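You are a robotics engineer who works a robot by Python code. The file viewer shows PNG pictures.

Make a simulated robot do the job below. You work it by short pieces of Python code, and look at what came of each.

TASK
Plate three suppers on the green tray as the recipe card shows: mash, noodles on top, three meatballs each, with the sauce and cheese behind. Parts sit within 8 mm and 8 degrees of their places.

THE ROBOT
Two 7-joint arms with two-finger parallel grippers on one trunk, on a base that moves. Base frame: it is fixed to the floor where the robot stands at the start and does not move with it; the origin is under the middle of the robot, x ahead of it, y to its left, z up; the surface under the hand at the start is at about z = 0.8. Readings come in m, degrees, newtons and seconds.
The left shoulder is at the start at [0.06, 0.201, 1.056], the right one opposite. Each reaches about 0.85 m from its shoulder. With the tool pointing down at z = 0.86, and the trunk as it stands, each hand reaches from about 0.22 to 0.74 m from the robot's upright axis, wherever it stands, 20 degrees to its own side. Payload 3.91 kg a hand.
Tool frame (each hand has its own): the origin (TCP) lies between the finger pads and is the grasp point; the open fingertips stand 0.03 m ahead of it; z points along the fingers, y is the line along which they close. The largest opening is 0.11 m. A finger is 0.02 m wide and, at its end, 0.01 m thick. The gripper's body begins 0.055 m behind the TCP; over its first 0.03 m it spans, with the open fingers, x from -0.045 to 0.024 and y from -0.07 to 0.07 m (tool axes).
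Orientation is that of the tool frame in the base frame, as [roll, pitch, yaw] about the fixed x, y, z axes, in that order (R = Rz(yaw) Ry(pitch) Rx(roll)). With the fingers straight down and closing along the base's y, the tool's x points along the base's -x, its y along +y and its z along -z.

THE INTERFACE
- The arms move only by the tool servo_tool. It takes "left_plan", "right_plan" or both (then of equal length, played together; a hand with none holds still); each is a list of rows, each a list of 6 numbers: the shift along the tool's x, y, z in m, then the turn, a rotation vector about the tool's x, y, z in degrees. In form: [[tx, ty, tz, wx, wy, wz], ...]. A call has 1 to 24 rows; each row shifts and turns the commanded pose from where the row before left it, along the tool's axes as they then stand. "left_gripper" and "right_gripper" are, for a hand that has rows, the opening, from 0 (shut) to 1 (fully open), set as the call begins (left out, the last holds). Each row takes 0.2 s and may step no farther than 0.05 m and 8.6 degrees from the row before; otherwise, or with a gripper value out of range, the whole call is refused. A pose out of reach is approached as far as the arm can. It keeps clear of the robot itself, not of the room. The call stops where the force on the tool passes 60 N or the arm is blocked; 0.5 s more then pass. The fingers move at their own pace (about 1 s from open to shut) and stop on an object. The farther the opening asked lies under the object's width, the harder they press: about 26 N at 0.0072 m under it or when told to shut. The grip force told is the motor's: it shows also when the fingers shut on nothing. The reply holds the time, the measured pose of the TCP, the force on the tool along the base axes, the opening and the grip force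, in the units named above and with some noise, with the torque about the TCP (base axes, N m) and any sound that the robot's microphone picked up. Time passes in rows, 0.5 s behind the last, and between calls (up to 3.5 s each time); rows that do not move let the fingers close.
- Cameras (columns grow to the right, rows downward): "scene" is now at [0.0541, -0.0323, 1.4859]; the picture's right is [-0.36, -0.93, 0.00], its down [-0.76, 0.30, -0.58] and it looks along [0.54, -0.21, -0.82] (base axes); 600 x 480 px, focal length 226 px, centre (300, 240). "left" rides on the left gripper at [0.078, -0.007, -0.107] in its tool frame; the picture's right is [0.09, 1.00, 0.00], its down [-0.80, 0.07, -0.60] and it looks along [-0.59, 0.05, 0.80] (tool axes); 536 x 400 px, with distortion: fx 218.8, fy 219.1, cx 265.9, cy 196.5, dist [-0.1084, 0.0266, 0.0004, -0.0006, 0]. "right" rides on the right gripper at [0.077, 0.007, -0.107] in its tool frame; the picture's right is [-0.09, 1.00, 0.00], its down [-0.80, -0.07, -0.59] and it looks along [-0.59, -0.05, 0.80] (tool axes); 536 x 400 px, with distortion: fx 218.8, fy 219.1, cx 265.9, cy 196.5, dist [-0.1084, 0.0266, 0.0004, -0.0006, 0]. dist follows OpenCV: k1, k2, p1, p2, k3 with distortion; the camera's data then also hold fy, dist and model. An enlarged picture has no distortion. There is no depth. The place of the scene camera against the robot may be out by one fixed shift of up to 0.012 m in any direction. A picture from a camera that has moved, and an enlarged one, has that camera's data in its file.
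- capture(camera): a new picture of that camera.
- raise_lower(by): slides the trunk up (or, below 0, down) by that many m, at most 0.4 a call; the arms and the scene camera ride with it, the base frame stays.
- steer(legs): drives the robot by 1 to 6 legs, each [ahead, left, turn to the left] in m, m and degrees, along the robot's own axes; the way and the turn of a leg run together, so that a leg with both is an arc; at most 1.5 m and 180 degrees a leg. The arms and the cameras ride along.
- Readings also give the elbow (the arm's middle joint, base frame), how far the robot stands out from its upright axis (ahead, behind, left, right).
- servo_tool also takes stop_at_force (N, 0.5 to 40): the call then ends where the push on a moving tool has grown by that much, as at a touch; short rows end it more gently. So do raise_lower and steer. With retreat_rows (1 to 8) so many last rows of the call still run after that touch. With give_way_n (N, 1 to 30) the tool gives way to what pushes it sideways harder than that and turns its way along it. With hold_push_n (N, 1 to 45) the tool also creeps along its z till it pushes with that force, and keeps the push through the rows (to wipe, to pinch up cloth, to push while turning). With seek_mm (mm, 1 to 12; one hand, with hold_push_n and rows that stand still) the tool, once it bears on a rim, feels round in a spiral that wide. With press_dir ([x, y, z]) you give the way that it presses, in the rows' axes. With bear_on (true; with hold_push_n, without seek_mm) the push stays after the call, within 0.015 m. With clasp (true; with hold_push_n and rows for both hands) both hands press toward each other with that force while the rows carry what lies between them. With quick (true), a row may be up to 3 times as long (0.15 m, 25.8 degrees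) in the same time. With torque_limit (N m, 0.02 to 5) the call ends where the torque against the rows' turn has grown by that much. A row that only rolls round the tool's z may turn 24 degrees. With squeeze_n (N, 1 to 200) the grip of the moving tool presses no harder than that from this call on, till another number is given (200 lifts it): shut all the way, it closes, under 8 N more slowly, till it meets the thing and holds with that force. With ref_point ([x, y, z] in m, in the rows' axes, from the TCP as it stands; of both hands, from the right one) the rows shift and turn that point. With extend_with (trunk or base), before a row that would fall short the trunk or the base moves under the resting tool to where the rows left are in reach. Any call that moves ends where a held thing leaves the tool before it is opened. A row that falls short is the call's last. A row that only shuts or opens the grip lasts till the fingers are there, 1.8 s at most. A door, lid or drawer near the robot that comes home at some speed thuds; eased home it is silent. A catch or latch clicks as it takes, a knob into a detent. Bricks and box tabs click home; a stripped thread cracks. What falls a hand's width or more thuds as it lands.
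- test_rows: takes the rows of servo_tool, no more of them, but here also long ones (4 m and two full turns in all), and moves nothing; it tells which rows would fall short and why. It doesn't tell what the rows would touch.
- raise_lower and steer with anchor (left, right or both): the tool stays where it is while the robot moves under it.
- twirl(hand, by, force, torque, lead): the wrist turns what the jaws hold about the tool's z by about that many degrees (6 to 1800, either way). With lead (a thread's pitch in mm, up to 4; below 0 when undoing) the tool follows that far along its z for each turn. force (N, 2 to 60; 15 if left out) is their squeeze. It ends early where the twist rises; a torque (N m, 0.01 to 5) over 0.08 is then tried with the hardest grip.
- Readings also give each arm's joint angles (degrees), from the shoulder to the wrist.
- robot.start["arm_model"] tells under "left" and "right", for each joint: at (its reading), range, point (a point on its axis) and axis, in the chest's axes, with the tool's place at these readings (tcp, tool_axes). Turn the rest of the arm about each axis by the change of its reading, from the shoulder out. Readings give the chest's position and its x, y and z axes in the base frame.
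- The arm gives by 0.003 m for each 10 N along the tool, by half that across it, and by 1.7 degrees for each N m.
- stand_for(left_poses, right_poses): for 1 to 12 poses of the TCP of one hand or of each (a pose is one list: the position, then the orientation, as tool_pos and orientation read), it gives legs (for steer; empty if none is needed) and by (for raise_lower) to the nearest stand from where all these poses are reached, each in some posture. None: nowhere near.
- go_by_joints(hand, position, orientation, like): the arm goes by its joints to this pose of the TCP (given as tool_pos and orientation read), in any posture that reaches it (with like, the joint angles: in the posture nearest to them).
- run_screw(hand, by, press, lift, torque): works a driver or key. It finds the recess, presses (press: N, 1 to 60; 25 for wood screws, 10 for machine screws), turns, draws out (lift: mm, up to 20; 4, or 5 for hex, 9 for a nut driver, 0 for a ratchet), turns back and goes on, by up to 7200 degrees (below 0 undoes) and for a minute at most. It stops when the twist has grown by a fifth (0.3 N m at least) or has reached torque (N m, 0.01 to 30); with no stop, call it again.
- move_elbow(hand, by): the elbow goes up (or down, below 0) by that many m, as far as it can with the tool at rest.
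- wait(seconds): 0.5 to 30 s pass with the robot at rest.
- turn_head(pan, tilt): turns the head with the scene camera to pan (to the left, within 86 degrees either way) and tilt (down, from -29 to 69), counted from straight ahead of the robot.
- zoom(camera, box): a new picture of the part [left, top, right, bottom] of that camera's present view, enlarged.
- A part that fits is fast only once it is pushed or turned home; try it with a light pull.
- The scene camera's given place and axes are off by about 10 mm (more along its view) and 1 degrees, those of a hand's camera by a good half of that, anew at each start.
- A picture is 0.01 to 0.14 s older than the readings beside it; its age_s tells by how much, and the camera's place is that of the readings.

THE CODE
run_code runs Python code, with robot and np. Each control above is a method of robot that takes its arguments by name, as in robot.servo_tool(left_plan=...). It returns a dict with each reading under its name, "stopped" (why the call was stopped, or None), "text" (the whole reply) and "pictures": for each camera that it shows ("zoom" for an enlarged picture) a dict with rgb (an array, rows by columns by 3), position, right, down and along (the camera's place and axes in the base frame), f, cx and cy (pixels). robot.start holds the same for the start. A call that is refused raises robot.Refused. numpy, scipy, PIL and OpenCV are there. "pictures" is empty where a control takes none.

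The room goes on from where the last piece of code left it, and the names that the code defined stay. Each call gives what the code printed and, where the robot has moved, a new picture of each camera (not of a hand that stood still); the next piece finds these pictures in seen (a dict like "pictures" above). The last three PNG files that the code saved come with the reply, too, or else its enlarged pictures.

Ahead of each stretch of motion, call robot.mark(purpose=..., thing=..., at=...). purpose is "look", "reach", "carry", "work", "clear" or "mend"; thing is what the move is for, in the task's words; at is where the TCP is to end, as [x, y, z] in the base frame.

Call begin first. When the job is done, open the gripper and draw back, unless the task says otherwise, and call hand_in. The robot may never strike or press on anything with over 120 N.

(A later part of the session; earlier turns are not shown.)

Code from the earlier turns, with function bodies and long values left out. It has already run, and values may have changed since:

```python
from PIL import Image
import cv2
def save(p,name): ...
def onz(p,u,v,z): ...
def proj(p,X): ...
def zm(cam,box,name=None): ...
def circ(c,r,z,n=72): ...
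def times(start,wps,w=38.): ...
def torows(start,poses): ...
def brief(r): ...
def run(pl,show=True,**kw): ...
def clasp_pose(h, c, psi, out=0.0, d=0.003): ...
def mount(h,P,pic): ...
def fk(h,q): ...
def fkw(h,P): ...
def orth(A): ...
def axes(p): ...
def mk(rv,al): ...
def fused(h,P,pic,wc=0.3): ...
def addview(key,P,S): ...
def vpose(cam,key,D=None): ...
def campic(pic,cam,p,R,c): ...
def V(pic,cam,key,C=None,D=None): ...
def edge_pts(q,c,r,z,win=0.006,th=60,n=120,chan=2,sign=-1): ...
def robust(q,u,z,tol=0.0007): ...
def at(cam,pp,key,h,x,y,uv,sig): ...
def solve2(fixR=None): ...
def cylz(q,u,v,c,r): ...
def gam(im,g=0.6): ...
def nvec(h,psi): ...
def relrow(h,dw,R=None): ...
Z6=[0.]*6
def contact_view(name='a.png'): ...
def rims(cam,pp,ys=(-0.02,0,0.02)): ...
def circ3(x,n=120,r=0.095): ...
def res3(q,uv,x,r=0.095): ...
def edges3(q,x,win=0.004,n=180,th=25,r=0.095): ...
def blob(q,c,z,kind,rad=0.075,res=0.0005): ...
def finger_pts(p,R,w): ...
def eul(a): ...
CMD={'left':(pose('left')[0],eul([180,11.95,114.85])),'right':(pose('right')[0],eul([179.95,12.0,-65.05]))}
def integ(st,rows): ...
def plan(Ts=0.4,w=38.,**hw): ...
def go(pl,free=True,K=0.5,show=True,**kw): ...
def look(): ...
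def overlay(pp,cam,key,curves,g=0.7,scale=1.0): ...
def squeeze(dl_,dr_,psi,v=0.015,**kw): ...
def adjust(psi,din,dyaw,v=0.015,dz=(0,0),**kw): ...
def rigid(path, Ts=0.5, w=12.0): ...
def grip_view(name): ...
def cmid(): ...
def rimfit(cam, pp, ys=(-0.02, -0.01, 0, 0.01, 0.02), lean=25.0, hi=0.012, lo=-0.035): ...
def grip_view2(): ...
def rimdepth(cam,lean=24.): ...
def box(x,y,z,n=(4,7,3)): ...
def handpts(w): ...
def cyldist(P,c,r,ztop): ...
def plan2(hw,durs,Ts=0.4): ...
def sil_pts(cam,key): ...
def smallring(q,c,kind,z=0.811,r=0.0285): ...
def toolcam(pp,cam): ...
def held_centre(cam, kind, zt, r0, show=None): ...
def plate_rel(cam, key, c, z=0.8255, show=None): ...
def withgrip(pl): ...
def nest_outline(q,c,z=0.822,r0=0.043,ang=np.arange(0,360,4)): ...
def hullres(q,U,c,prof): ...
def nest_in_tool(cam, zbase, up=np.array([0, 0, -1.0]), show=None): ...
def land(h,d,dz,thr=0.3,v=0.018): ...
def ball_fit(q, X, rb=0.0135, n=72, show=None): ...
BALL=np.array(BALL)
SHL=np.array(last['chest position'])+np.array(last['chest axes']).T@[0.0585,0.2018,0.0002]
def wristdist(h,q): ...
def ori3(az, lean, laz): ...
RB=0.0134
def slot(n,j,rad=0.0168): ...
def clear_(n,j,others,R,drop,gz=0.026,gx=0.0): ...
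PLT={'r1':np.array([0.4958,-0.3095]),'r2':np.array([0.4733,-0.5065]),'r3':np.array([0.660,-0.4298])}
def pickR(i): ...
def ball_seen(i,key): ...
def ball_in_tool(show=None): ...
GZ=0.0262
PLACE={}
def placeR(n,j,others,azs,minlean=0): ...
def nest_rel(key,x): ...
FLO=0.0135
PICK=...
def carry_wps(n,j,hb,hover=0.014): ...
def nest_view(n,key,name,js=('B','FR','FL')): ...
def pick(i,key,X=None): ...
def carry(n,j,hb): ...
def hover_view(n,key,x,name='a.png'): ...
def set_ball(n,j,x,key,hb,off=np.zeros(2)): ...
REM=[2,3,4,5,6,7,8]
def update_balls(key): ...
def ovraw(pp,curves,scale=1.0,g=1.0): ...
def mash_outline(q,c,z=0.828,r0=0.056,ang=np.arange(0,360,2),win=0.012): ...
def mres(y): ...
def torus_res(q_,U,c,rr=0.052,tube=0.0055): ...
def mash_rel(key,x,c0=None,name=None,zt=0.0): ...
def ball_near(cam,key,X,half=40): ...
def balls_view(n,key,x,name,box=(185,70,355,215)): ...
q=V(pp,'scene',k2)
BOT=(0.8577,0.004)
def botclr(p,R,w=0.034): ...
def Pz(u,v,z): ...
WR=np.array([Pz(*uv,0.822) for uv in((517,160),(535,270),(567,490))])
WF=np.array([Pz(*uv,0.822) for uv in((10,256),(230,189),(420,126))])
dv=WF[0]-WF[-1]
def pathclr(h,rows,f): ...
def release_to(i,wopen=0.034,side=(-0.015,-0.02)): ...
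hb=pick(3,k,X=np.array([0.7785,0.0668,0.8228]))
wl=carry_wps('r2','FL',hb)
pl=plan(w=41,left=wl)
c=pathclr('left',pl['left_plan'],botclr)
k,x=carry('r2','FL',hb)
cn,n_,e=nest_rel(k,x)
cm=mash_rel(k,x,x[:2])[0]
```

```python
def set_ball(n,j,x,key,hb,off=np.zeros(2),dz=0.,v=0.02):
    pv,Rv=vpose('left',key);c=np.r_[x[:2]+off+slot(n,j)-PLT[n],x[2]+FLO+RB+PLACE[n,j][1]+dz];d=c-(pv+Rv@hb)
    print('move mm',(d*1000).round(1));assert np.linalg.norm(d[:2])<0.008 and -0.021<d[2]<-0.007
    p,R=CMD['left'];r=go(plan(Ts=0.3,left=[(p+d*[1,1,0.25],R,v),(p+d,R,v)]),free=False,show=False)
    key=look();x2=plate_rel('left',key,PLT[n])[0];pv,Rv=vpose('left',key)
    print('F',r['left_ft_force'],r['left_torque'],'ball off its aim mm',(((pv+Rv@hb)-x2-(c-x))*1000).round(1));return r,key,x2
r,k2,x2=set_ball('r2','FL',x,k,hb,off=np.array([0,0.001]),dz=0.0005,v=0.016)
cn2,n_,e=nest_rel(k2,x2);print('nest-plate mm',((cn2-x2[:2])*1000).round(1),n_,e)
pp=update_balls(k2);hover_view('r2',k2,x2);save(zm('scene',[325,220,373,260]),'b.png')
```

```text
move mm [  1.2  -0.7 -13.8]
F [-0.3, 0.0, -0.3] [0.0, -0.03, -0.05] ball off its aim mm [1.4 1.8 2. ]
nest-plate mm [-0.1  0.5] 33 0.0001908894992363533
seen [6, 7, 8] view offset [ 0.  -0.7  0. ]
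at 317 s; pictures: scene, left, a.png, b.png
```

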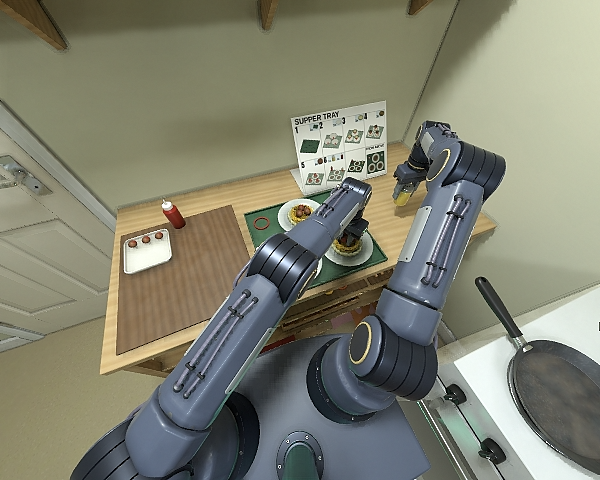

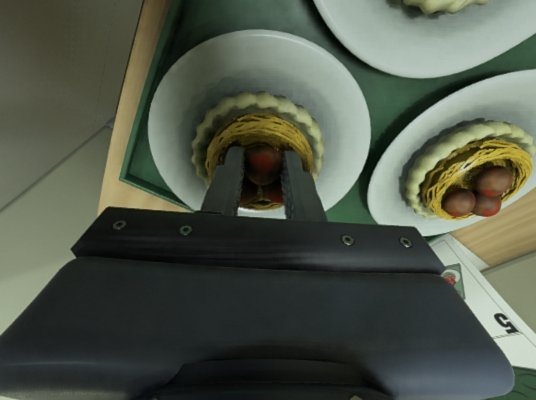

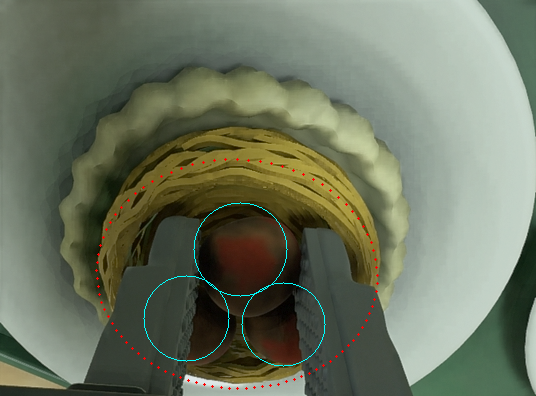

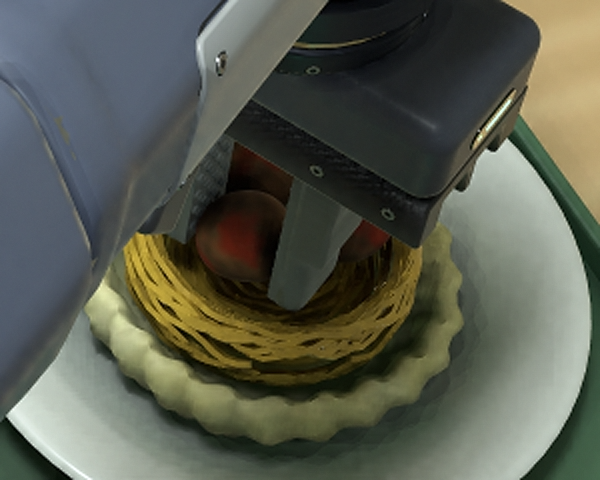

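```python
p,R=CMD['left'];r=go(plan(Ts=0.2,left=[(p+[-0.001,-0.0013,-0.002],R,0.012)]),free=False,show=False)
k2=look();x2=plate_rel('left',k2,PLT['r2'])[0];pv,Rv=vpose('left',k2);cn2=nest_rel(k2,x2)[0]
e=(pv+Rv@hb)-np.r_[cn2+slot('r2','FL')-PLT['r2'],x2[2]+FLO+RB];print('F',r['left_ft_force'],'ball from its resting place',(e*1000).round(1),'nest',((cn2-x2[:2])*1000).round(1))
if np.linalg.norm(e[:2])<0.0022 and e[2]<0.0085:
    r=release_to(7,0.0325);k=look();nest_view('r2',k,'a.png')
    print(ball_seen(7,k));save(zm('left',[200,100,340,205]),'b.png')
```

```text
F [-0.2, 0.5, 1.6] ball from its resting place [ 0.4 -1.   7.4] nest [-0.   0.5]
rows 22 bottle clearance 0.0326
t=324.5 stopped=None
 left [0.8161, 0.1203, 0.8738] [178.6, 9.8, 174.8] F[-0.4, 0.2, 0.3] w0.0327 g0.0 j[-3.7, 68.1, -35.9, 43.1, 15.3, 59.9, -13.5]
 right [0.5054, -0.7606, 0.9387] [179.9, 0.3, 165.3] F[0.2, -0.6, -1.2] w0.0474 g9.7 j[36.9, 45.6, -5.9, 47.6, -11.1, 73.7, -30.9] | chest [0.0926, -0.1014, 1.0595] left joints allow a turn about the tool's z of: [170.0, -200.0]
   left read-cmd mm [ 1.4 -0.4  1.6] deg 0.13 torque [0.0, 0.01, 0.0]
(array([0.82625229, 0.12124216, 0.8228    ]), array([0.82465822, 0.12122513, 0.8251419 ]), 72)
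at 325 s; pictures: scene, left, a.png, b.png
```

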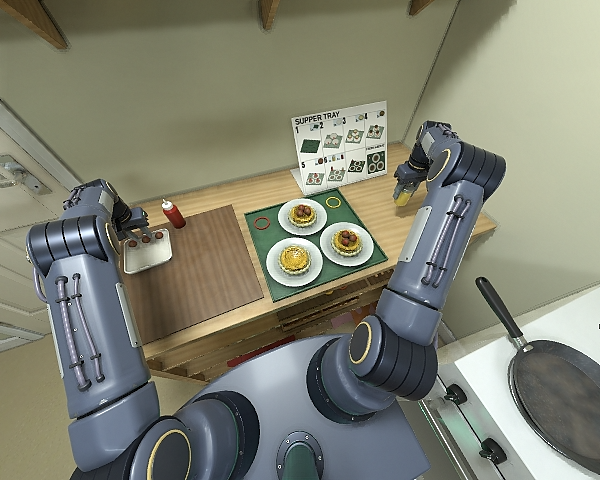

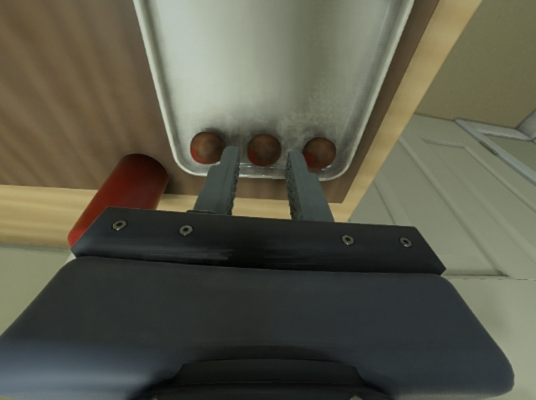

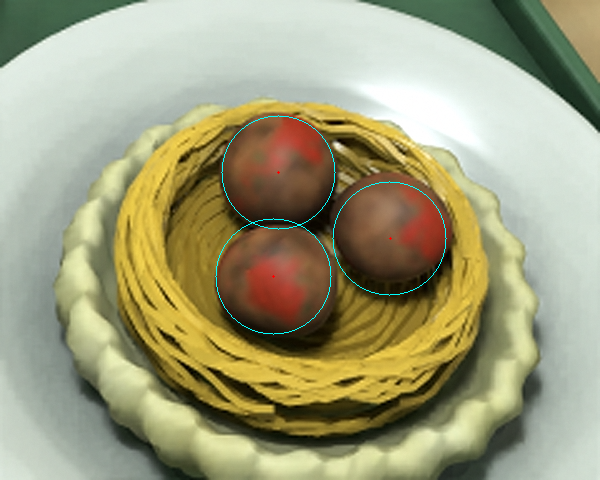

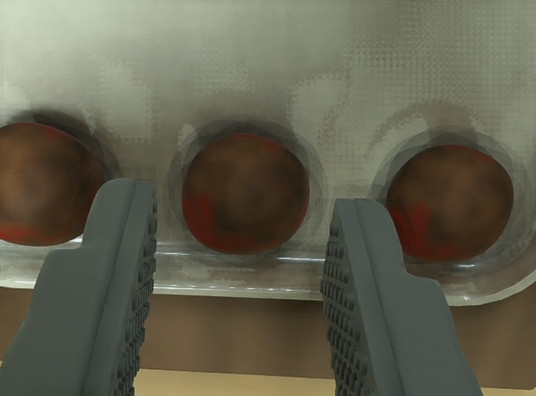

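```python
hb=pick(7,k); REM.remove(7)
pl=plan(w=41,left=carry_wps('r1','B',hb));c=pathclr('left',pl['left_plan'],botclr);print('bottle',c);assert c>0.012
k,x=carry('r1','B',hb)
cn,n_,e=nest_rel(k,x);cm=mash_rel(k,x,x[:2])[0];print('nest-plate mm',((cn-x[:2])*1000).round(1),n_,e,'mash',((cm-x[:2])*1000).round(1))
hover_view('r1',k,x)
```

```text
at grip [0.8212, 0.1204, 0.8482] [-0.3, 0.8, -0.3] [-0.01, -0.01, -0.03] (array([ 0.0003613 , -0.00148405,  0.0262    ]), array([ 0.00136479, -0.00154055,  0.02428854]), 70)
held 0.0266 9.4 [-0.0001 -0.0001  0.0262] [ 0.0014 -0.0003  0.0234] 69
bottle 0.027883147428421937
rows 17
t=331.3 stopped=None
 left [0.5079, -0.3077, 0.893] [-171.5, 3.1, -159.8] F[0.1, 0.7, -0.9] w0.0266 g9.4 j[-66.1, 67.4, -38.2, 82.7, 29.6, 45.4, 50.2]
 right [0.5054, -0.7606, 0.9387] [179.9, 0.3, 165.3] F[-0.5, -0.3, -1.4] w0.0474 g10.3 j[36.8, 45.6, -6.0, 47.7, -11.2, 73.7, -30.7] | chest [0.0921, -0.1024, 1.0583] left joints allow a turn about the tool's z of: [280.0, -140.0]
   left read-cmd mm [-1.9  0.8 -1.8] deg 0.08 torque [0.01, -0.02, -0.01]
plate [ 0.4957 -0.3101  0.8245] 110 0.00012
nest-plate mm [-1.2  1.4] 64 0.0002408242566874115 mash [ 2.8 -0.8]
at 331 s; pictures: scene, left, a.png
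```

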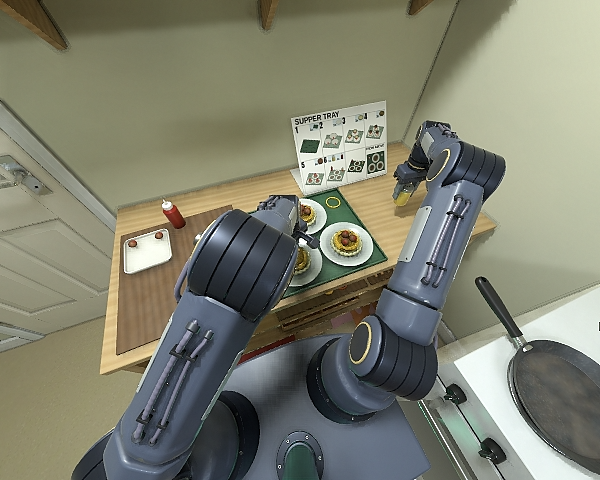

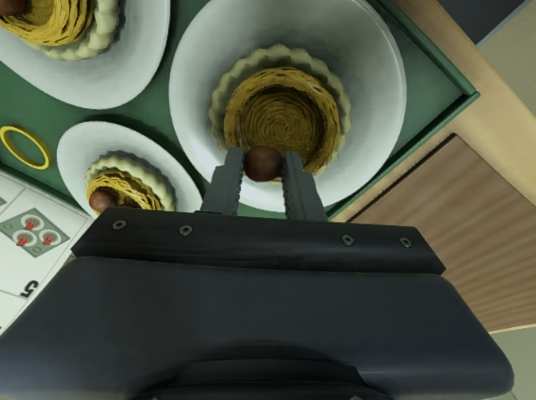

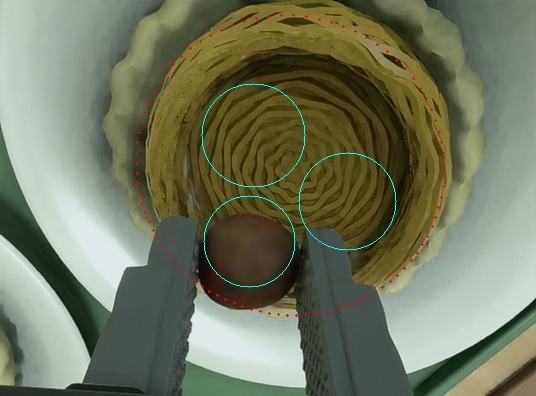

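```python
def check_ball(n,j,k2,x2,hb,r):
    pv,Rv=vpose('left',k2);cn2=nest_rel(k2,x2)[0]
    e=(pv+Rv@hb)-np.r_[cn2+slot(n,j)-PLT[n],x2[2]+FLO+RB];print('F',r['left_ft_force'],'ball from its resting place',(e*1000).round(1),'nest',((cn2-x2[:2])*1000).round(1));return e
r,k2,x2=set_ball('r1','B',x,k,hb,off=cn-x[:2]+[-0.0004,0],dz=-0.0005,v=0.018)
e=check_ball('r1','B',k2,x2,hb,r);pp=update_balls(k2)
rad=(slot('r1','B')-PLT['r1'])/0.0168
if np.linalg.norm(e[:2])<0.0022 and e[:2]@rad<0.0008 and e[2]<0.0045:
    r=release_to(8,0.033);k=look();nest_view('r1',k,'a.png')
    print(ball_seen(8,k));save(zm('left',[200,100,340,205]),'b.png')
else: hover_view('r1',k2,x2)
```

```text
move mm [  0.3   0.2 -13.4]
F [0.1, 0.2, -0.5] [0.0, -0.03, 0.0] ball off its aim mm [ 0.8 -1.   1.7]
F [0.1, 0.2, -0.5] ball from its resting place [ 0.4 -1.   4.2] nest [-1.2  1.4]
seen [6, 8] view offset [0. 0. 0.]
rows 19 bottle clearance 0.0475
t=337.5 stopped=None
 left [0.815, 0.1549, 0.8727] [165.4, 13.5, 173.4] F[0.3, -1.0, -0.5] w0.0326 g0.0 j[-8.7, 68.1, -43.2, 50.6, 8.5, 49.5, -8.8]
 right [0.5054, -0.7606, 0.9388] [179.9, 0.3, 165.3] F[-0.2, -0.1, -1.2] w0.0474 g10.4 j[37.0, 45.6, -5.9, 47.7, -11.1, 73.6, -30.9] | chest [0.0931, -0.1015, 1.0599] left joints allow a turn about the tool's z of: [180.0, -200.0]
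   left read-cmd mm [0.9 1.1 2.7] deg 0.31 torque [0.0, 0.0, -0.02]
(array([0.82795119, 0.1653852 , 0.8228    ]), array([0.82882152, 0.165643  , 0.82172984]), 72)
at 338 s; pictures: scene, left, a.png, b.png
```

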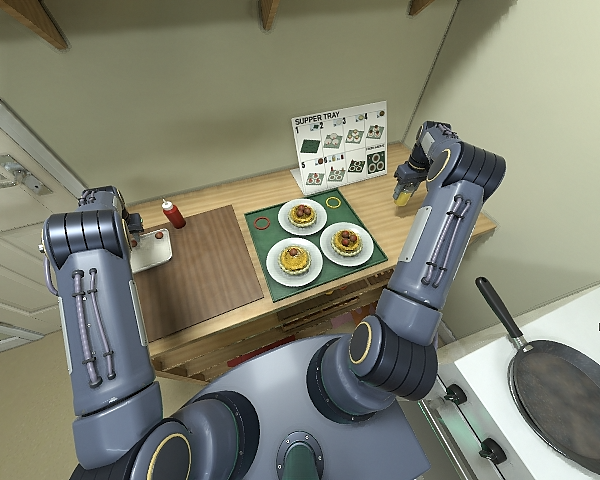

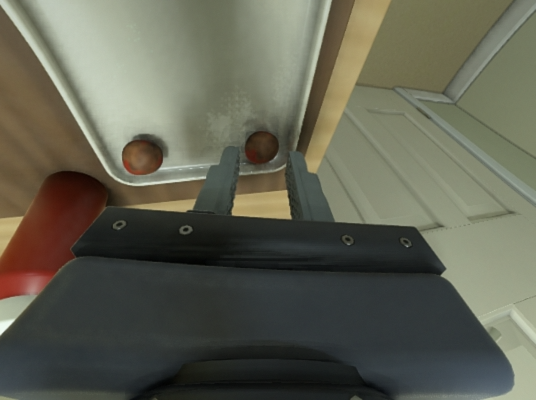

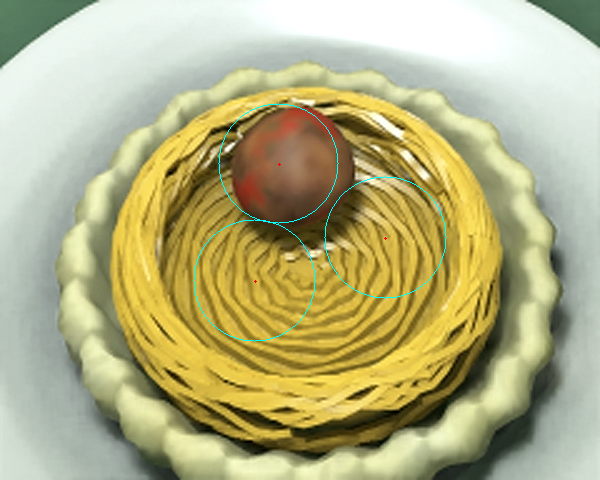

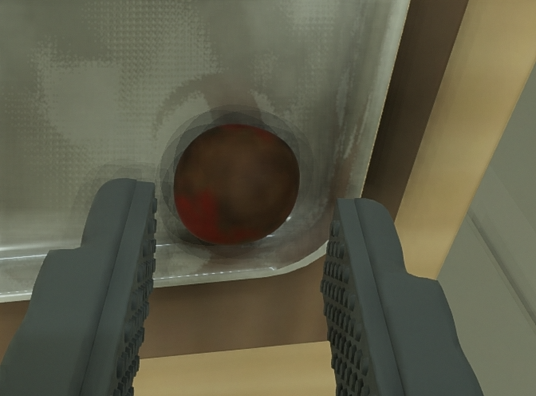

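```python
def pick2(i,key,Rn,dz=0.0007,X=None):
    a,b,n_=ball_seen(i,key);X=a if X is None else X
    assert np.linalg.norm(X-BALL[i])<0.006 and n_>35,(a,b,n_)
    pv,Rv=vpose('left',key);p,R=CMD['left'];pe=p+(X-(GZ+dz)*Rn[:,2]-pv);print('wrist',np.linalg.norm(pe-0.205*Rn[:,2]-SHL).round(4))
    assert np.linalg.norm(pe-0.205*Rn[:,2]-SHL)<0.632
    r=go(plan(Ts=0.3,left=[(pe-0.013*Rn[:,2],Rn,0.035),(pe,Rn,0.025)]),free=False,show=False)
    f=np.linalg.norm(r['left_ft_force']);s=ball_in_tool();print('at grip',r['left_tool_pos'],r['left_ft_force'],r['left_torque'],s)
    assert f<4 and abs(s[0][0])<0.003
    r=go({'left_plan':[Z6]},left_gripper=0,squeeze_n=10,show=False)
    a,b,n_=ball_in_tool();print('held',r['left_width'],r['left_finger_force'],a.round(4),b.round(4),n_)
    assert 0.022<r['left_width']<0.03
    return np.array([a[0],0,GZ])
Rn=ori3(174,17,236);print(Rn[:,2])
hb=pick2(8,k,Rn); REM.remove(8)
pl=plan(w=41,left=carry_wps('r1','FR',hb));c=pathclr('left',pl['left_plan'],botclr);print('bottle',c);assert c>0.012
k,x=carry('r1','FR',hb)
cn,n_,e=nest_rel(k,x);cm=mash_rel(k,x,x[:2])[0];print('nest-plate mm',((cn-x[:2])*1000).round(1),n_,e,'mash',((cm-x[:2])*1000).round(1))
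hover_view('r1',k,x)
```

```text
[ 0.16349218  0.24238713 -0.95630476]
wrist 0.6144
at grip [0.824, 0.1572, 0.8479] [-0.2, -1.0, 2.9] [-0.09, 0.03, 0.0] (array([0.00104329, 0.00211366, 0.0262    ]), array([0.0012989 , 0.00208602, 0.02570838]), 68)
held 0.0263 9.4 [-0.0004  0.0004  0.0262] [0.0025 0.0001 0.0207] 70
bottle 0.03771387654681771
rows 18
t=344.1 stopped=None
 left [0.4827, -0.3209, 0.8932] [-172.0, 4.2, -169.8] F[0.6, 0.1, -0.6] w0.0263 g9.4 j[-68.3, 66.9, -36.2, 83.7, 28.1, 44.9, 44.1]
 right [0.5054, -0.7606, 0.9387] [179.9, 0.3, 165.3] F[-0.2, -0.9, -0.8] w0.0474 g9.9 j[36.7, 45.5, -6.0, 47.7, -11.2, 73.7, -30.7] | chest [0.0924, -0.1021, 1.0588] left joints allow a turn about the tool's z of: [270.0, -150.0]
   left read-cmd mm [-0.1 -1.2 -1.5] deg 0.2 torque [0.02, 0.03, 0.0]
plate [ 0.4962 -0.3103  0.8249] 123 9e-05
nest-plate mm [-1.4  1.6] 41 0.0001670469134364902 mash [ 3.  -0.8]
at 344 s; pictures: scene, left, a.png
```

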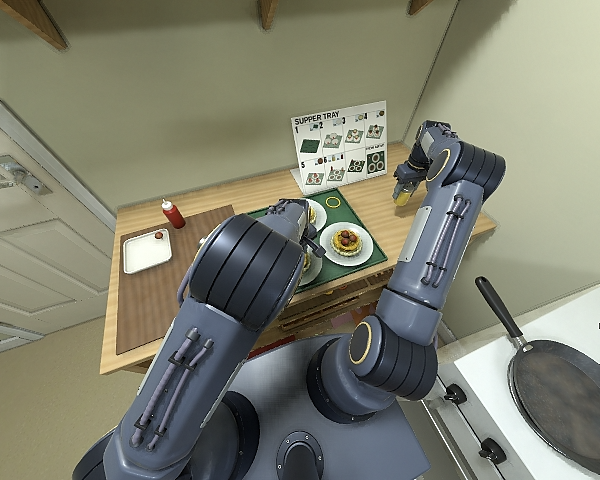

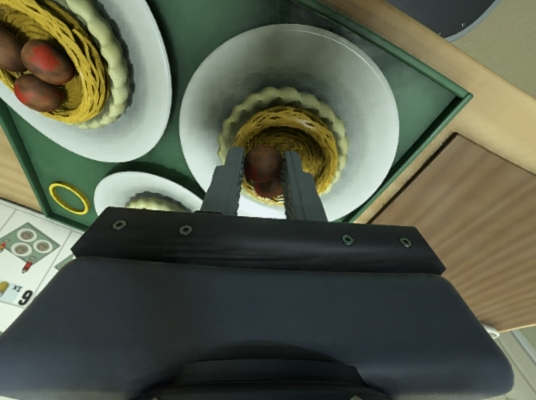

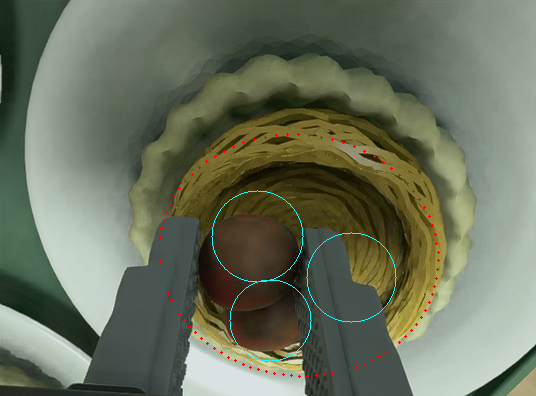

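```python
r,k2,x2=set_ball('r1','FR',x,k,hb,off=cn-x[:2]+[-0.0005,0.0004],dz=-0.0005,v=0.018)
e=check_ball('r1','FR',k2,x2,hb,r);pp=update_balls(k2);save(pp,'c.png')
hover_view('r1',k2,x2)
for az,lean,laz in ((177,20,135),(177,17,122),(87,15,110),(87,18,115),(87,20,120),(100,18,115)):
    R=ori3(az,lean,laz);gp=BALL[6]-GZ*R[:,2]
    tips=np.array([gp+R@[sx*0.01,sy,0.03] for sx in(-1,1) for sy in(-0.0265,-0.0165,0.0165,0.0265)])
    print(az,lean,laz,'bottle',round(min(botclr(gp-s*R[:,2],R) for s in(0,0.02,0.04,0.06)),4),'wrist',np.linalg.norm(gp-0.205*R[:,2]-SHL).round(3),tips.round(4).tolist())
```

```text
move mm [ -1.7   2.9 -13.2]
F [1.6, 0.7, -0.8] [-0.02, 0.0, -0.03] ball off its aim mm [-0.3  0.8  0.6]
F [1.6, 0.7, -0.8] ball from its resting place [-0.8  1.2  3.1] nest [-1.4  1.6]
seen [6] view offset [0. 0. 0.]
177 20 135 bottle 0.0162 wrist 0.592 [[0.8299, 0.0511, 0.8278], [0.8307, 0.0608, 0.8255], [0.8333, 0.0928, 0.818], [0.8341, 0.1025, 0.8157], [0.8105, 0.0515, 0.8228], [0.8113, 0.0612, 0.8205], [0.814, 0.0932, 0.8129], [0.8148, 0.1029, 0.8106]]
177 17 122 bottle 0.0123 wrist 0.612 [[0.83, 0.051, 0.8272], [0.8307, 0.0607, 0.8248], [0.833, 0.0927, 0.8169], [0.8337, 0.1023, 0.8145], [0.8103, 0.0516, 0.8238], [0.811, 0.0613, 0.8214], [0.8133, 0.0933, 0.8135], [0.814, 0.103, 0.8111]]
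87 15 110 bottle 0.0284 wrist 0.627 [[0.7948, 0.0684, 0.8188], [0.8047, 0.068, 0.8198], [0.8375, 0.0667, 0.8232], [0.8475, 0.0663, 0.8242], [0.796, 0.0878, 0.8141], [0.806, 0.0874, 0.8151], [0.8388, 0.086, 0.8184], [0.8487, 0.0856, 0.8194]]
87 18 115 bottle 0.032 wrist 0.618 [[0.795, 0.0681, 0.8181], [0.8049, 0.0678, 0.8195], [0.8375, 0.0668, 0.8243], [0.8474, 0.0664, 0.8258], [0.7964, 0.0873, 0.8126], [0.8063, 0.087, 0.8141], [0.8389, 0.0859, 0.8189], [0.8488, 0.0856, 0.8203]]
87 20 120 bottle 0.0341 wrist 0.609 [[0.7953, 0.0679, 0.8172], [0.8051, 0.0677, 0.819], [0.8375, 0.0669, 0.8252], [0.8473, 0.0666, 0.827], [0.7968, 0.087, 0.8114], [0.8066, 0.0868, 0.8133], [0.839, 0.086, 0.8194], [0.8489, 0.0857, 0.8213]]
100 18 115 bottle 0.0408 wrist 0.618 [[0.7975, 0.0625, 0.8201], [0.8073, 0.0644, 0.8209], [0.8396, 0.0705, 0.8235], [0.8494, 0.0724, 0.8243], [0.7944, 0.0814, 0.8141], [0.8042, 0.0832, 0.8149], [0.8365, 0.0893, 0.8175], [0.8463, 0.0912, 0.8183]]
at 346 s; pictures: scene, left, c.png, a.png
```

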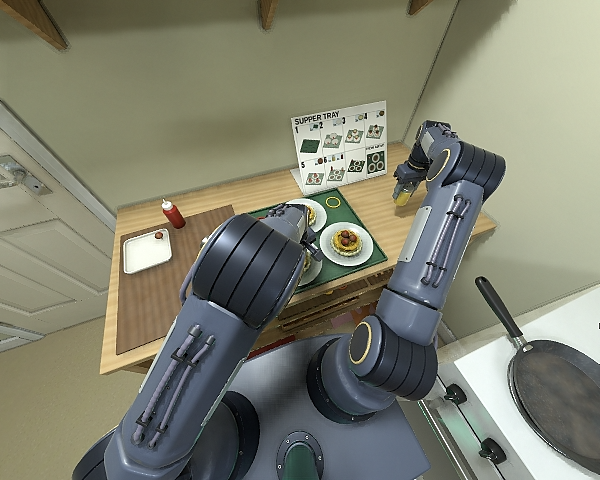

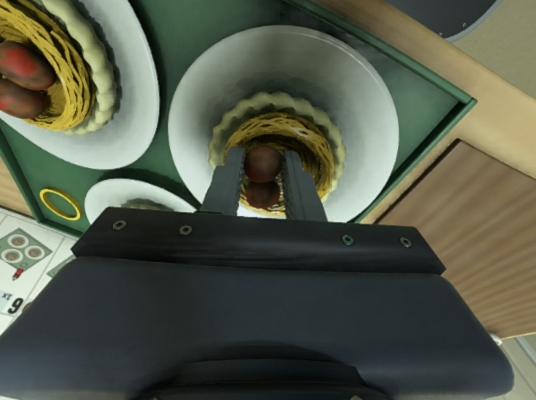

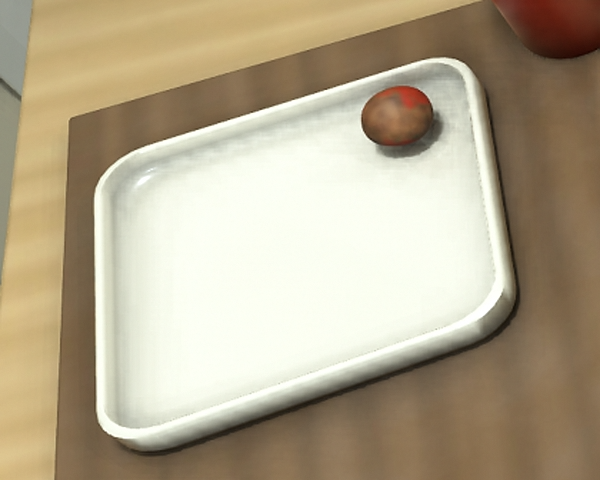

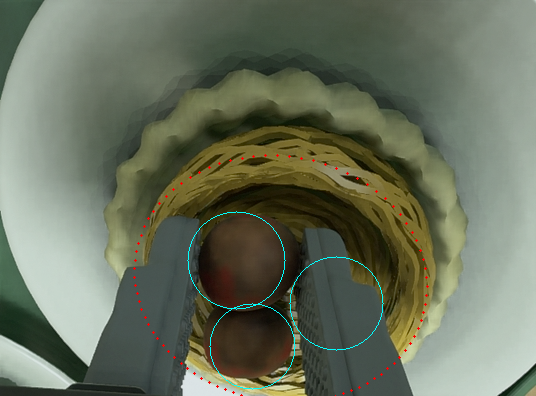

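```python
ex=np.array([np.cos(np.radians(-3.2)),np.sin(np.radians(-3.2))]);ey=np.array([-ex[1],ex[0]])
xw=np.array([0.8467,0.088])@ex;yw=np.array([0.8,0.0503])@ey;rc=0.014
def wallclr(P):
    a=P[:,:2]@ex-(xw-rc);b=(yw+rc)-P[:,:2]@ey
    inside=rc-(np.hypot(np.maximum(a,0),np.maximum(b,0))+np.minimum(np.maximum(a,b),0))
    return min(np.where((inside<0)&(P[:,2]<0.823),-1,np.hypot(np.maximum(inside-np.clip(0.822-P[:,2],0,1)*0.3,0),np.maximum(P[:,2]-0.823,0))).min(),(P[:,2]-0.8093).min())
FT=np.concatenate([box((-0.01,0.01),(sg*0.0165,sg*0.0265),(0.02,0.03),(7,5,3)) for sg in(-1,1)]);res=[]
B6=np.array([0.8218,0.0773,0.8228])
for az in range(110,186,5):
    for lean in (10,13,16,19):
        for laz in range(100,200,10):
            R=ori3(az,lean,laz);gp=B6-GZ*R[:,2]
            if np.linalg.norm(gp-0.205*R[:,2]-SHL)>0.626: continue
            cb=min(botclr(gp-s*R[:,2],R) for s in(0,0.03,0.06))
            if cb>0.018: res.append((round(wallclr(gp+FT@R.T),4),az,lean,laz,round(cb,3)))
print(sorted(res,reverse=True)[:12])
```

```text
[(np.float64(0.0023), 155, 19, 120, 0.025), (np.float64(0.0023), 120, 16, 170, 0.031), (np.float64(0.0022), 160, 19, 130, 0.021), (np.float64(0.0022), 115, 16, 170, 0.03), (np.float64(0.0022), 110, 16, 190, 0.021), (np.float64(0.0021), 120, 16, 180, 0.028), (np.float64(0.0021), 115, 16, 190, 0.023), (np.float64(0.0021), 115, 16, 180, 0.027), (np.float64(0.0021), 110, 16, 170, 0.028), (np.float64(0.002), 155, 19, 130, 0.026), (np.float64(0.002), 155, 16, 120, 0.02), (np.float64(0.002), 120, 16, 190, 0.024)]
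at 346 s; pictures: none, as the robot has not moved
```

```python
PICK[6]=ori3(120,16,170);BALL[6]=B6
r=release_to(6,0.033,side=(-0.025,-0.01));k=look();nest_view('r1',k,'a.png')
print(ball_seen(6,k));save(zm('left',[200,100,340,205]),'b.png')
```

```text
rows 18 bottle clearance 0.0403
t=349.9 stopped=None
 left [0.8064, 0.0793, 0.8726] [167.6, 10.1, 118.8] F[0.4, 0.6, 0.7] w0.0334 g0.1 j[-3.7, 61.6, -21.2, 55.8, 1.8, 46.2, -61.0]
 right [0.5055, -0.7605, 0.9387] [179.9, 0.3, 165.3] F[0.4, 1.1, -2.4] w0.0474 g9.4 j[36.9, 45.6, -5.9, 47.7, -11.1, 73.7, -30.9] | chest [0.0929, -0.1012, 1.0594] left joints allow a turn about the tool's z of: [130.0, -260.0]
   left read-cmd mm [-1.8 -0.4  1.5] deg 0.14 torque [-0.02, -0.01, -0.01]
(array([0.82355531, 0.0759902 , 0.8228    ]), array([0.82232919, 0.07695917, 0.8248336 ]), 72)
at 350 s; pictures: scene, left, a.png, b.png
```

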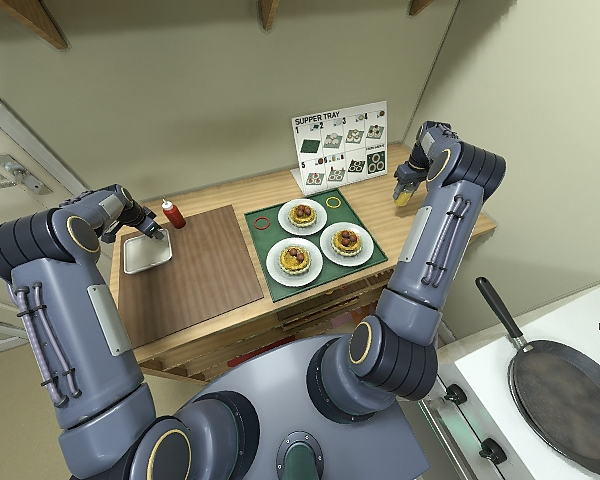

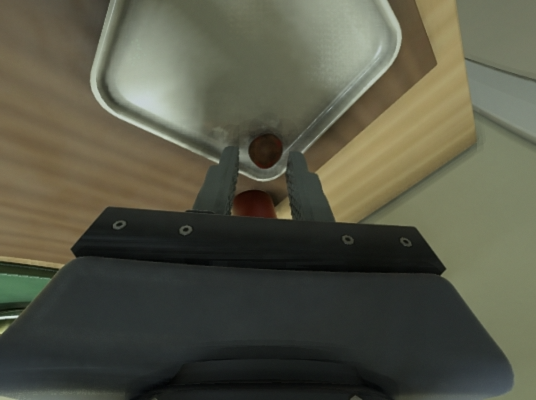

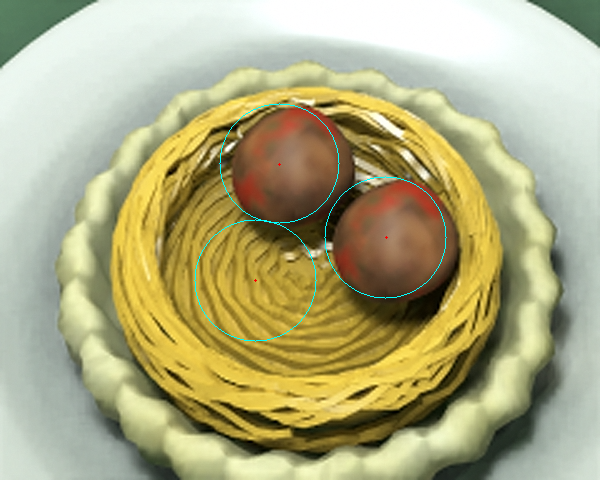

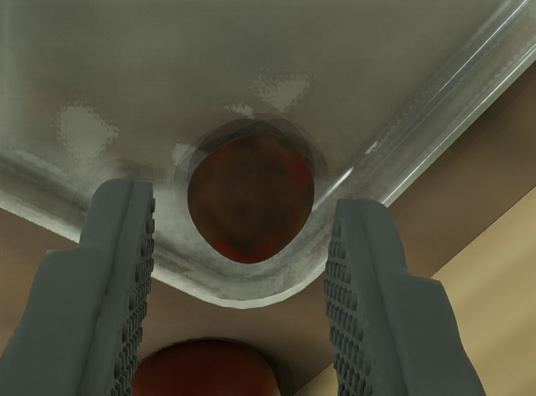

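```python
hb=pick2(6,k,PICK[6],dz=0.0005,X=np.array([0.8229,0.0768,0.8228])); REM.remove(6)
pl=plan(w=41,left=carry_wps('r1','FL',hb));c=pathclr('left',pl['left_plan'],botclr);print('bottle',c);assert c>0.012
k,x=carry('r1','FL',hb)
cn,n_,e=nest_rel(k,x);cm=mash_rel(k,x,x[:2])[0];print('nest-plate mm',((cn-x[:2])*1000).round(1),n_,e,'mash',((cm-x[:2])*1000).round(1))
hover_view('r1',k,x)
```

```text
wrist 0.5857
at grip [0.8162, 0.0794, 0.8476] [0.2, 0.6, 1.3] [-0.01, 0.05, -0.03] (array([-0.00110658, -0.00124895,  0.0262    ]), array([-0.00180757, -0.00120801,  0.02750814]), 72)
held 0.0256 8.7 [-0.0014 -0.0001  0.0262] [-0.0008 -0.0001  0.0251] 72
bottle 0.032232816390583244
rows 16
t=356.5 stopped=None
 left [0.4895, -0.2923, 0.8982] [-179.8, 0.1, 112.0] F[-0.1, -0.4, 0.2] w0.0256 g8.8 j[-55.5, 62.5, -19.8, 80.0, 4.1, 53.2, -20.2]
 right [0.5055, -0.7606, 0.9387] [179.9, 0.3, 165.3] F[0.0, 0.5, -0.1] w0.0474 g9.8 j[36.8, 45.5, -6.0, 47.8, -11.2, 73.7, -30.7] | chest [0.0907, -0.1019, 1.0589] left joints allow a turn about the tool's z of: [190.0, -220.0]
   left read-cmd mm [0.7 0.5 0.6] deg 0.22 torque [0.01, 0.02, 0.03]
plate [ 0.4952 -0.3104  0.8243] 126 9e-05
nest-plate mm [-1.9  0.4] 37 0.00017362509624877648 mash [ 2.2 -2.7]
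at 356 s; pictures: scene, left, a.png
```

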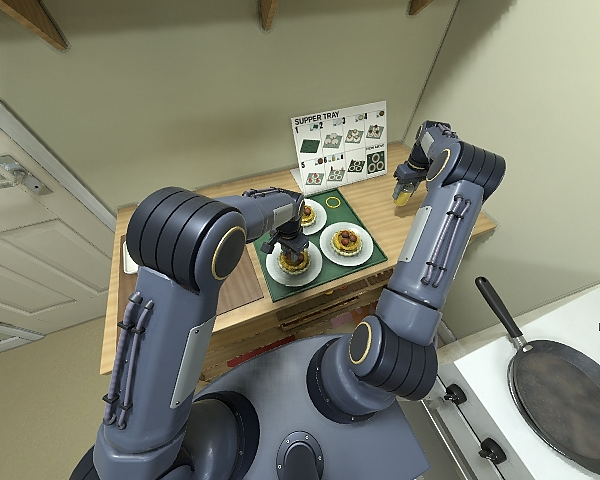

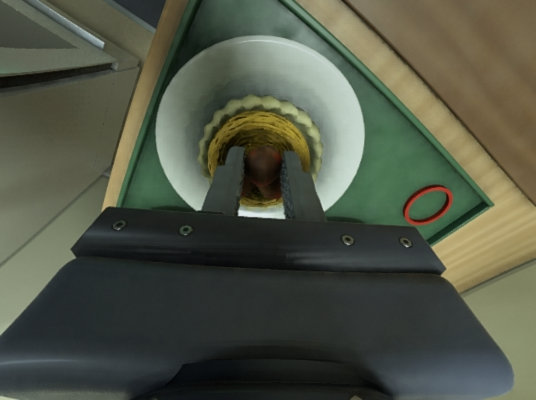

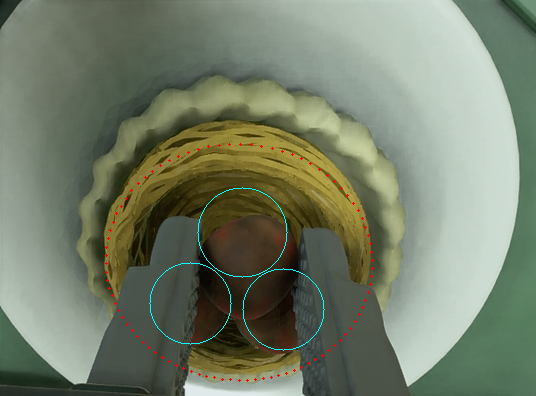

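```python
r,k2,x2=set_ball('r1','FL',x,k,hb,off=np.array([-0.0015,0.0005]),dz=0.0,v=0.017)
e=check_ball('r1','FL',k2,x2,hb,r)
hover_view('r1',k2,x2)
ps=zm('scene',[150,188,200,236]);qs=V(ps,'scene',k2)
im=overlay(ps,'scene',k2,[circ(BOT,0.024,0.805,40),circ(BOT,0.024,0.895,40),circ(BOT,0.02,0.915,30),np.array([[*BOT,0.938]])],1,1.6);Image.fromarray(im).save('b.png')
for kind,c in (('yellow',(0.676,-0.585)),('red',(0.712,-0.279))):
    u,v=proj(V(robot.capture(camera='scene')['pictures']['scene'],'scene',k2),np.r_[c,0.809])[0]
    pp=zm('scene',[u-20,v-16,u+20,v+16]);print(kind,'scene',smallring(V(pp,'scene',k2),c,kind,z=0.809))
pp=zm('left',[385,165,475,240]);print('red left',smallring(V(pp,'left',k2),(0.712,-0.279),'red',z=0.809));save(pp,'c.png')
```

```text
move mm [ -3.2  -0.3 -15.2]
F [0.1, 0.6, -0.6] [0.01, -0.02, 0.0] ball off its aim mm [-0.7 -0.7 -0.5]
F [0.1, 0.6, -0.6] ball from its resting place [-0.  -0.4  5. ] nest [-2.2  0.2]
yellow scene (array([ 0.6763, -0.5859,  0.0278]), 55)
red scene None
red left (array([ 0.7132, -0.28  ,  0.0278]), 60)
at 358 s; pictures: scene, left, a.png, b.png, c.png
```

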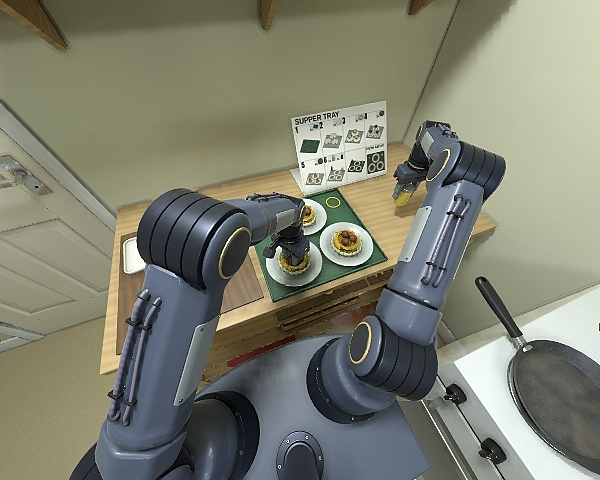

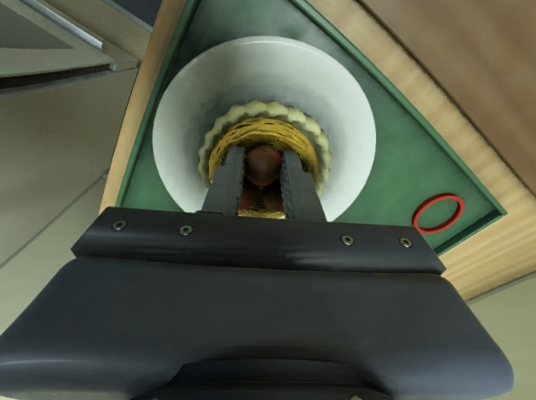

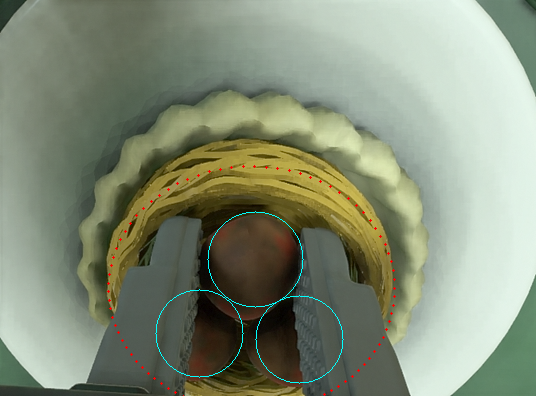

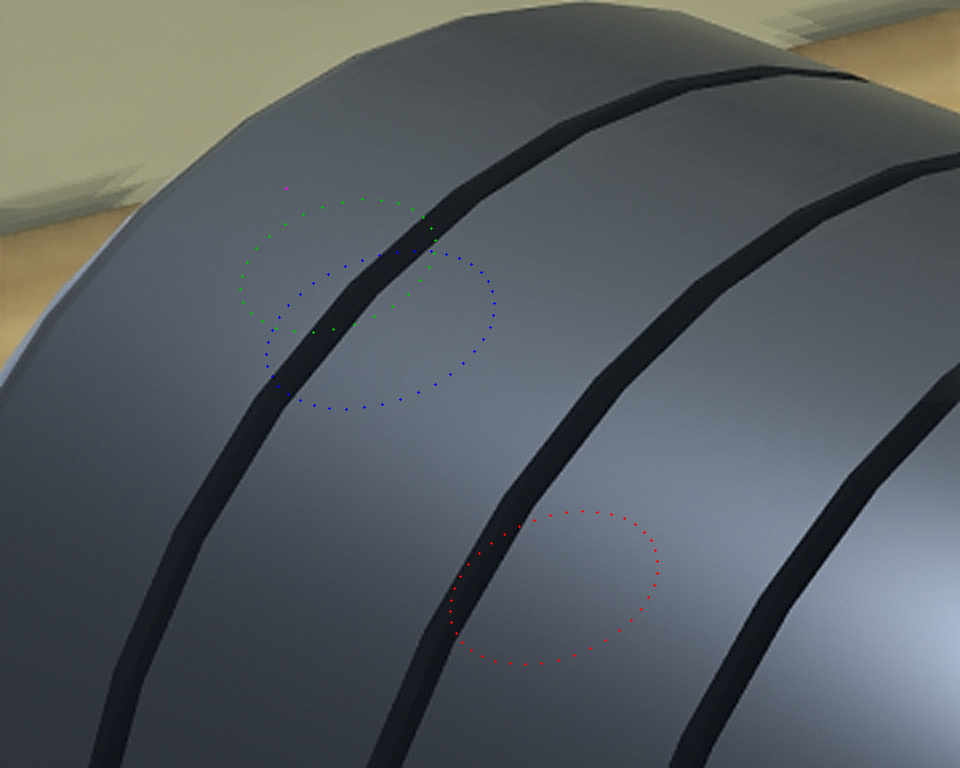

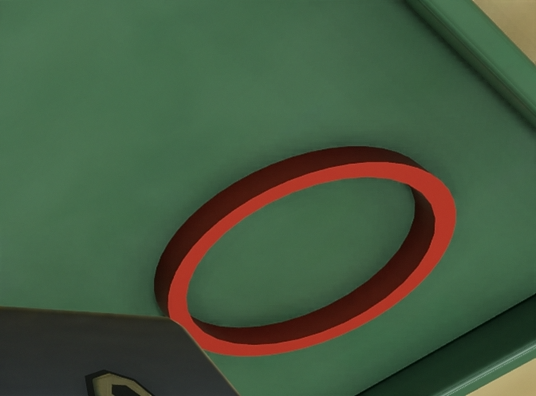

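```python
pr=zm('right',[170,50,360,225]);save(pr,'a.png')
ps=zm('scene',[380,170,440,218]);save(ps,'b.png')
pc=zm('scene',[290,105,395,200]);Image.fromarray(cv2.resize(pc['rgb'],None,fx=1.7,fy=1.7,interpolation=cv2.INTER_CUBIC)).save('c.png')
```

```text
at 358 s; pictures: a.png, b.png, c.png
```

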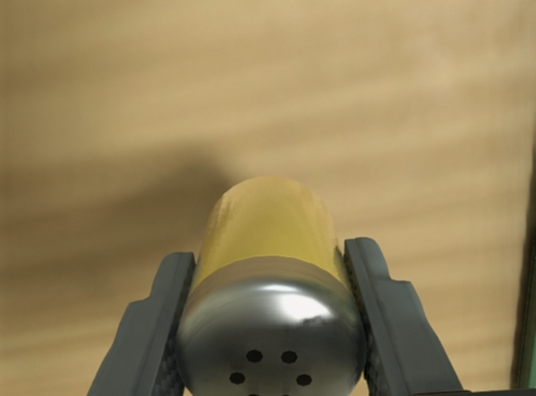

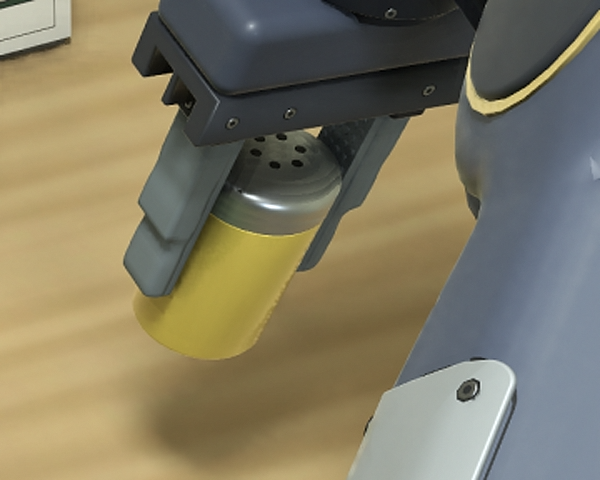

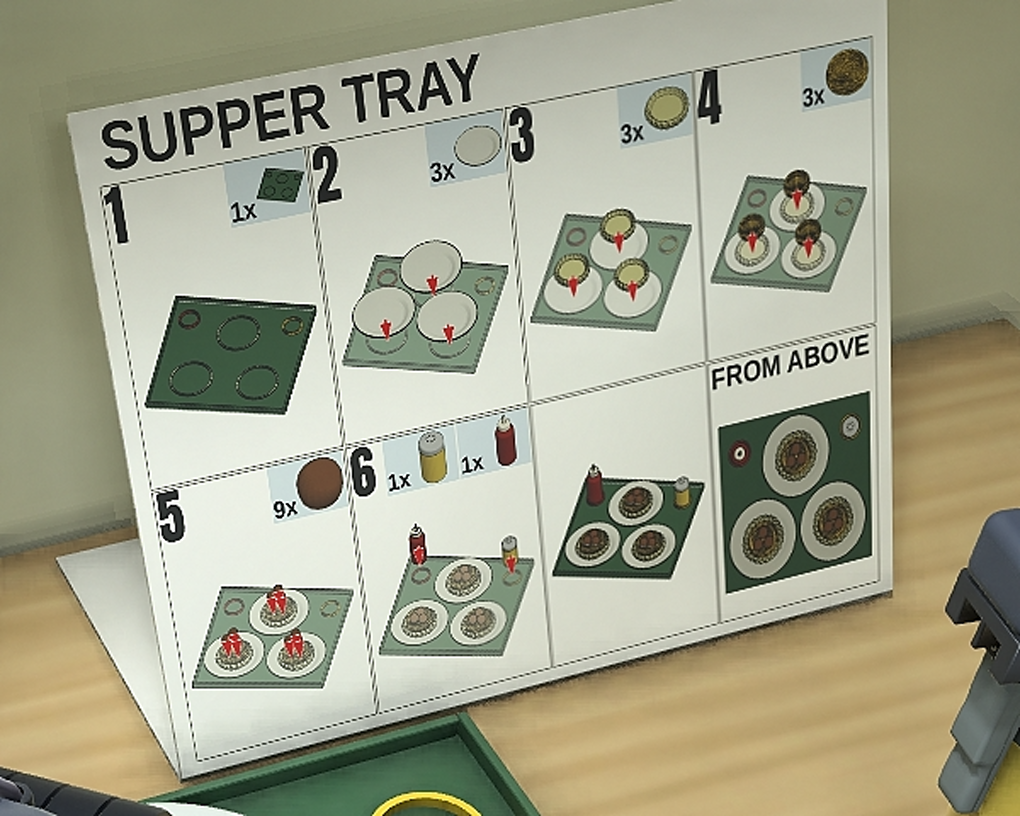

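```python
qt=toolcam(pr,'right');qr=V(pr,'right',k2);qs=V(ps,'scene',k2);pv,Rv=vpose('right',k2)
def cyl_outline(q,base,axis,r,h):
    e1=np.cross(axis,[0,1,0]);e1/=np.linalg.norm(e1);e2=np.cross(axis,e1);t=np.linspace(0,2*np.pi,90,endpoint=False)
    return [base+hh*axis+r*(np.outer(np.cos(t),e1)+np.outer(np.sin(t),e2)) for hh in h]
im=cv2.resize(pr['rgb'][150:330,160:390],None,fx=4,fy=4,interpolation=cv2.INTER_CUBIC)
for C in cyl_outline(qt,np.array([0,0,0.057]),np.array([0,0,-1.]),0.024,(0,0.06,0.065)):
    for a,b in (proj(qt,C)-[160,150]+0.5)*4-0.5: cv2.circle(im,(int(a),int(b)),1,(255,0,0),-1)
Image.fromarray(im).save('a.png')
im=overlay(ps,'scene',k2,cyl_outline(qs,pv+Rv@[0,0,0.057],-Rv[:,2],0.024,(0,0.06)),1,1.6);Image.fromarray(im).save('b.png')
```

```text
at 358 s; pictures: a.png, b.png
```

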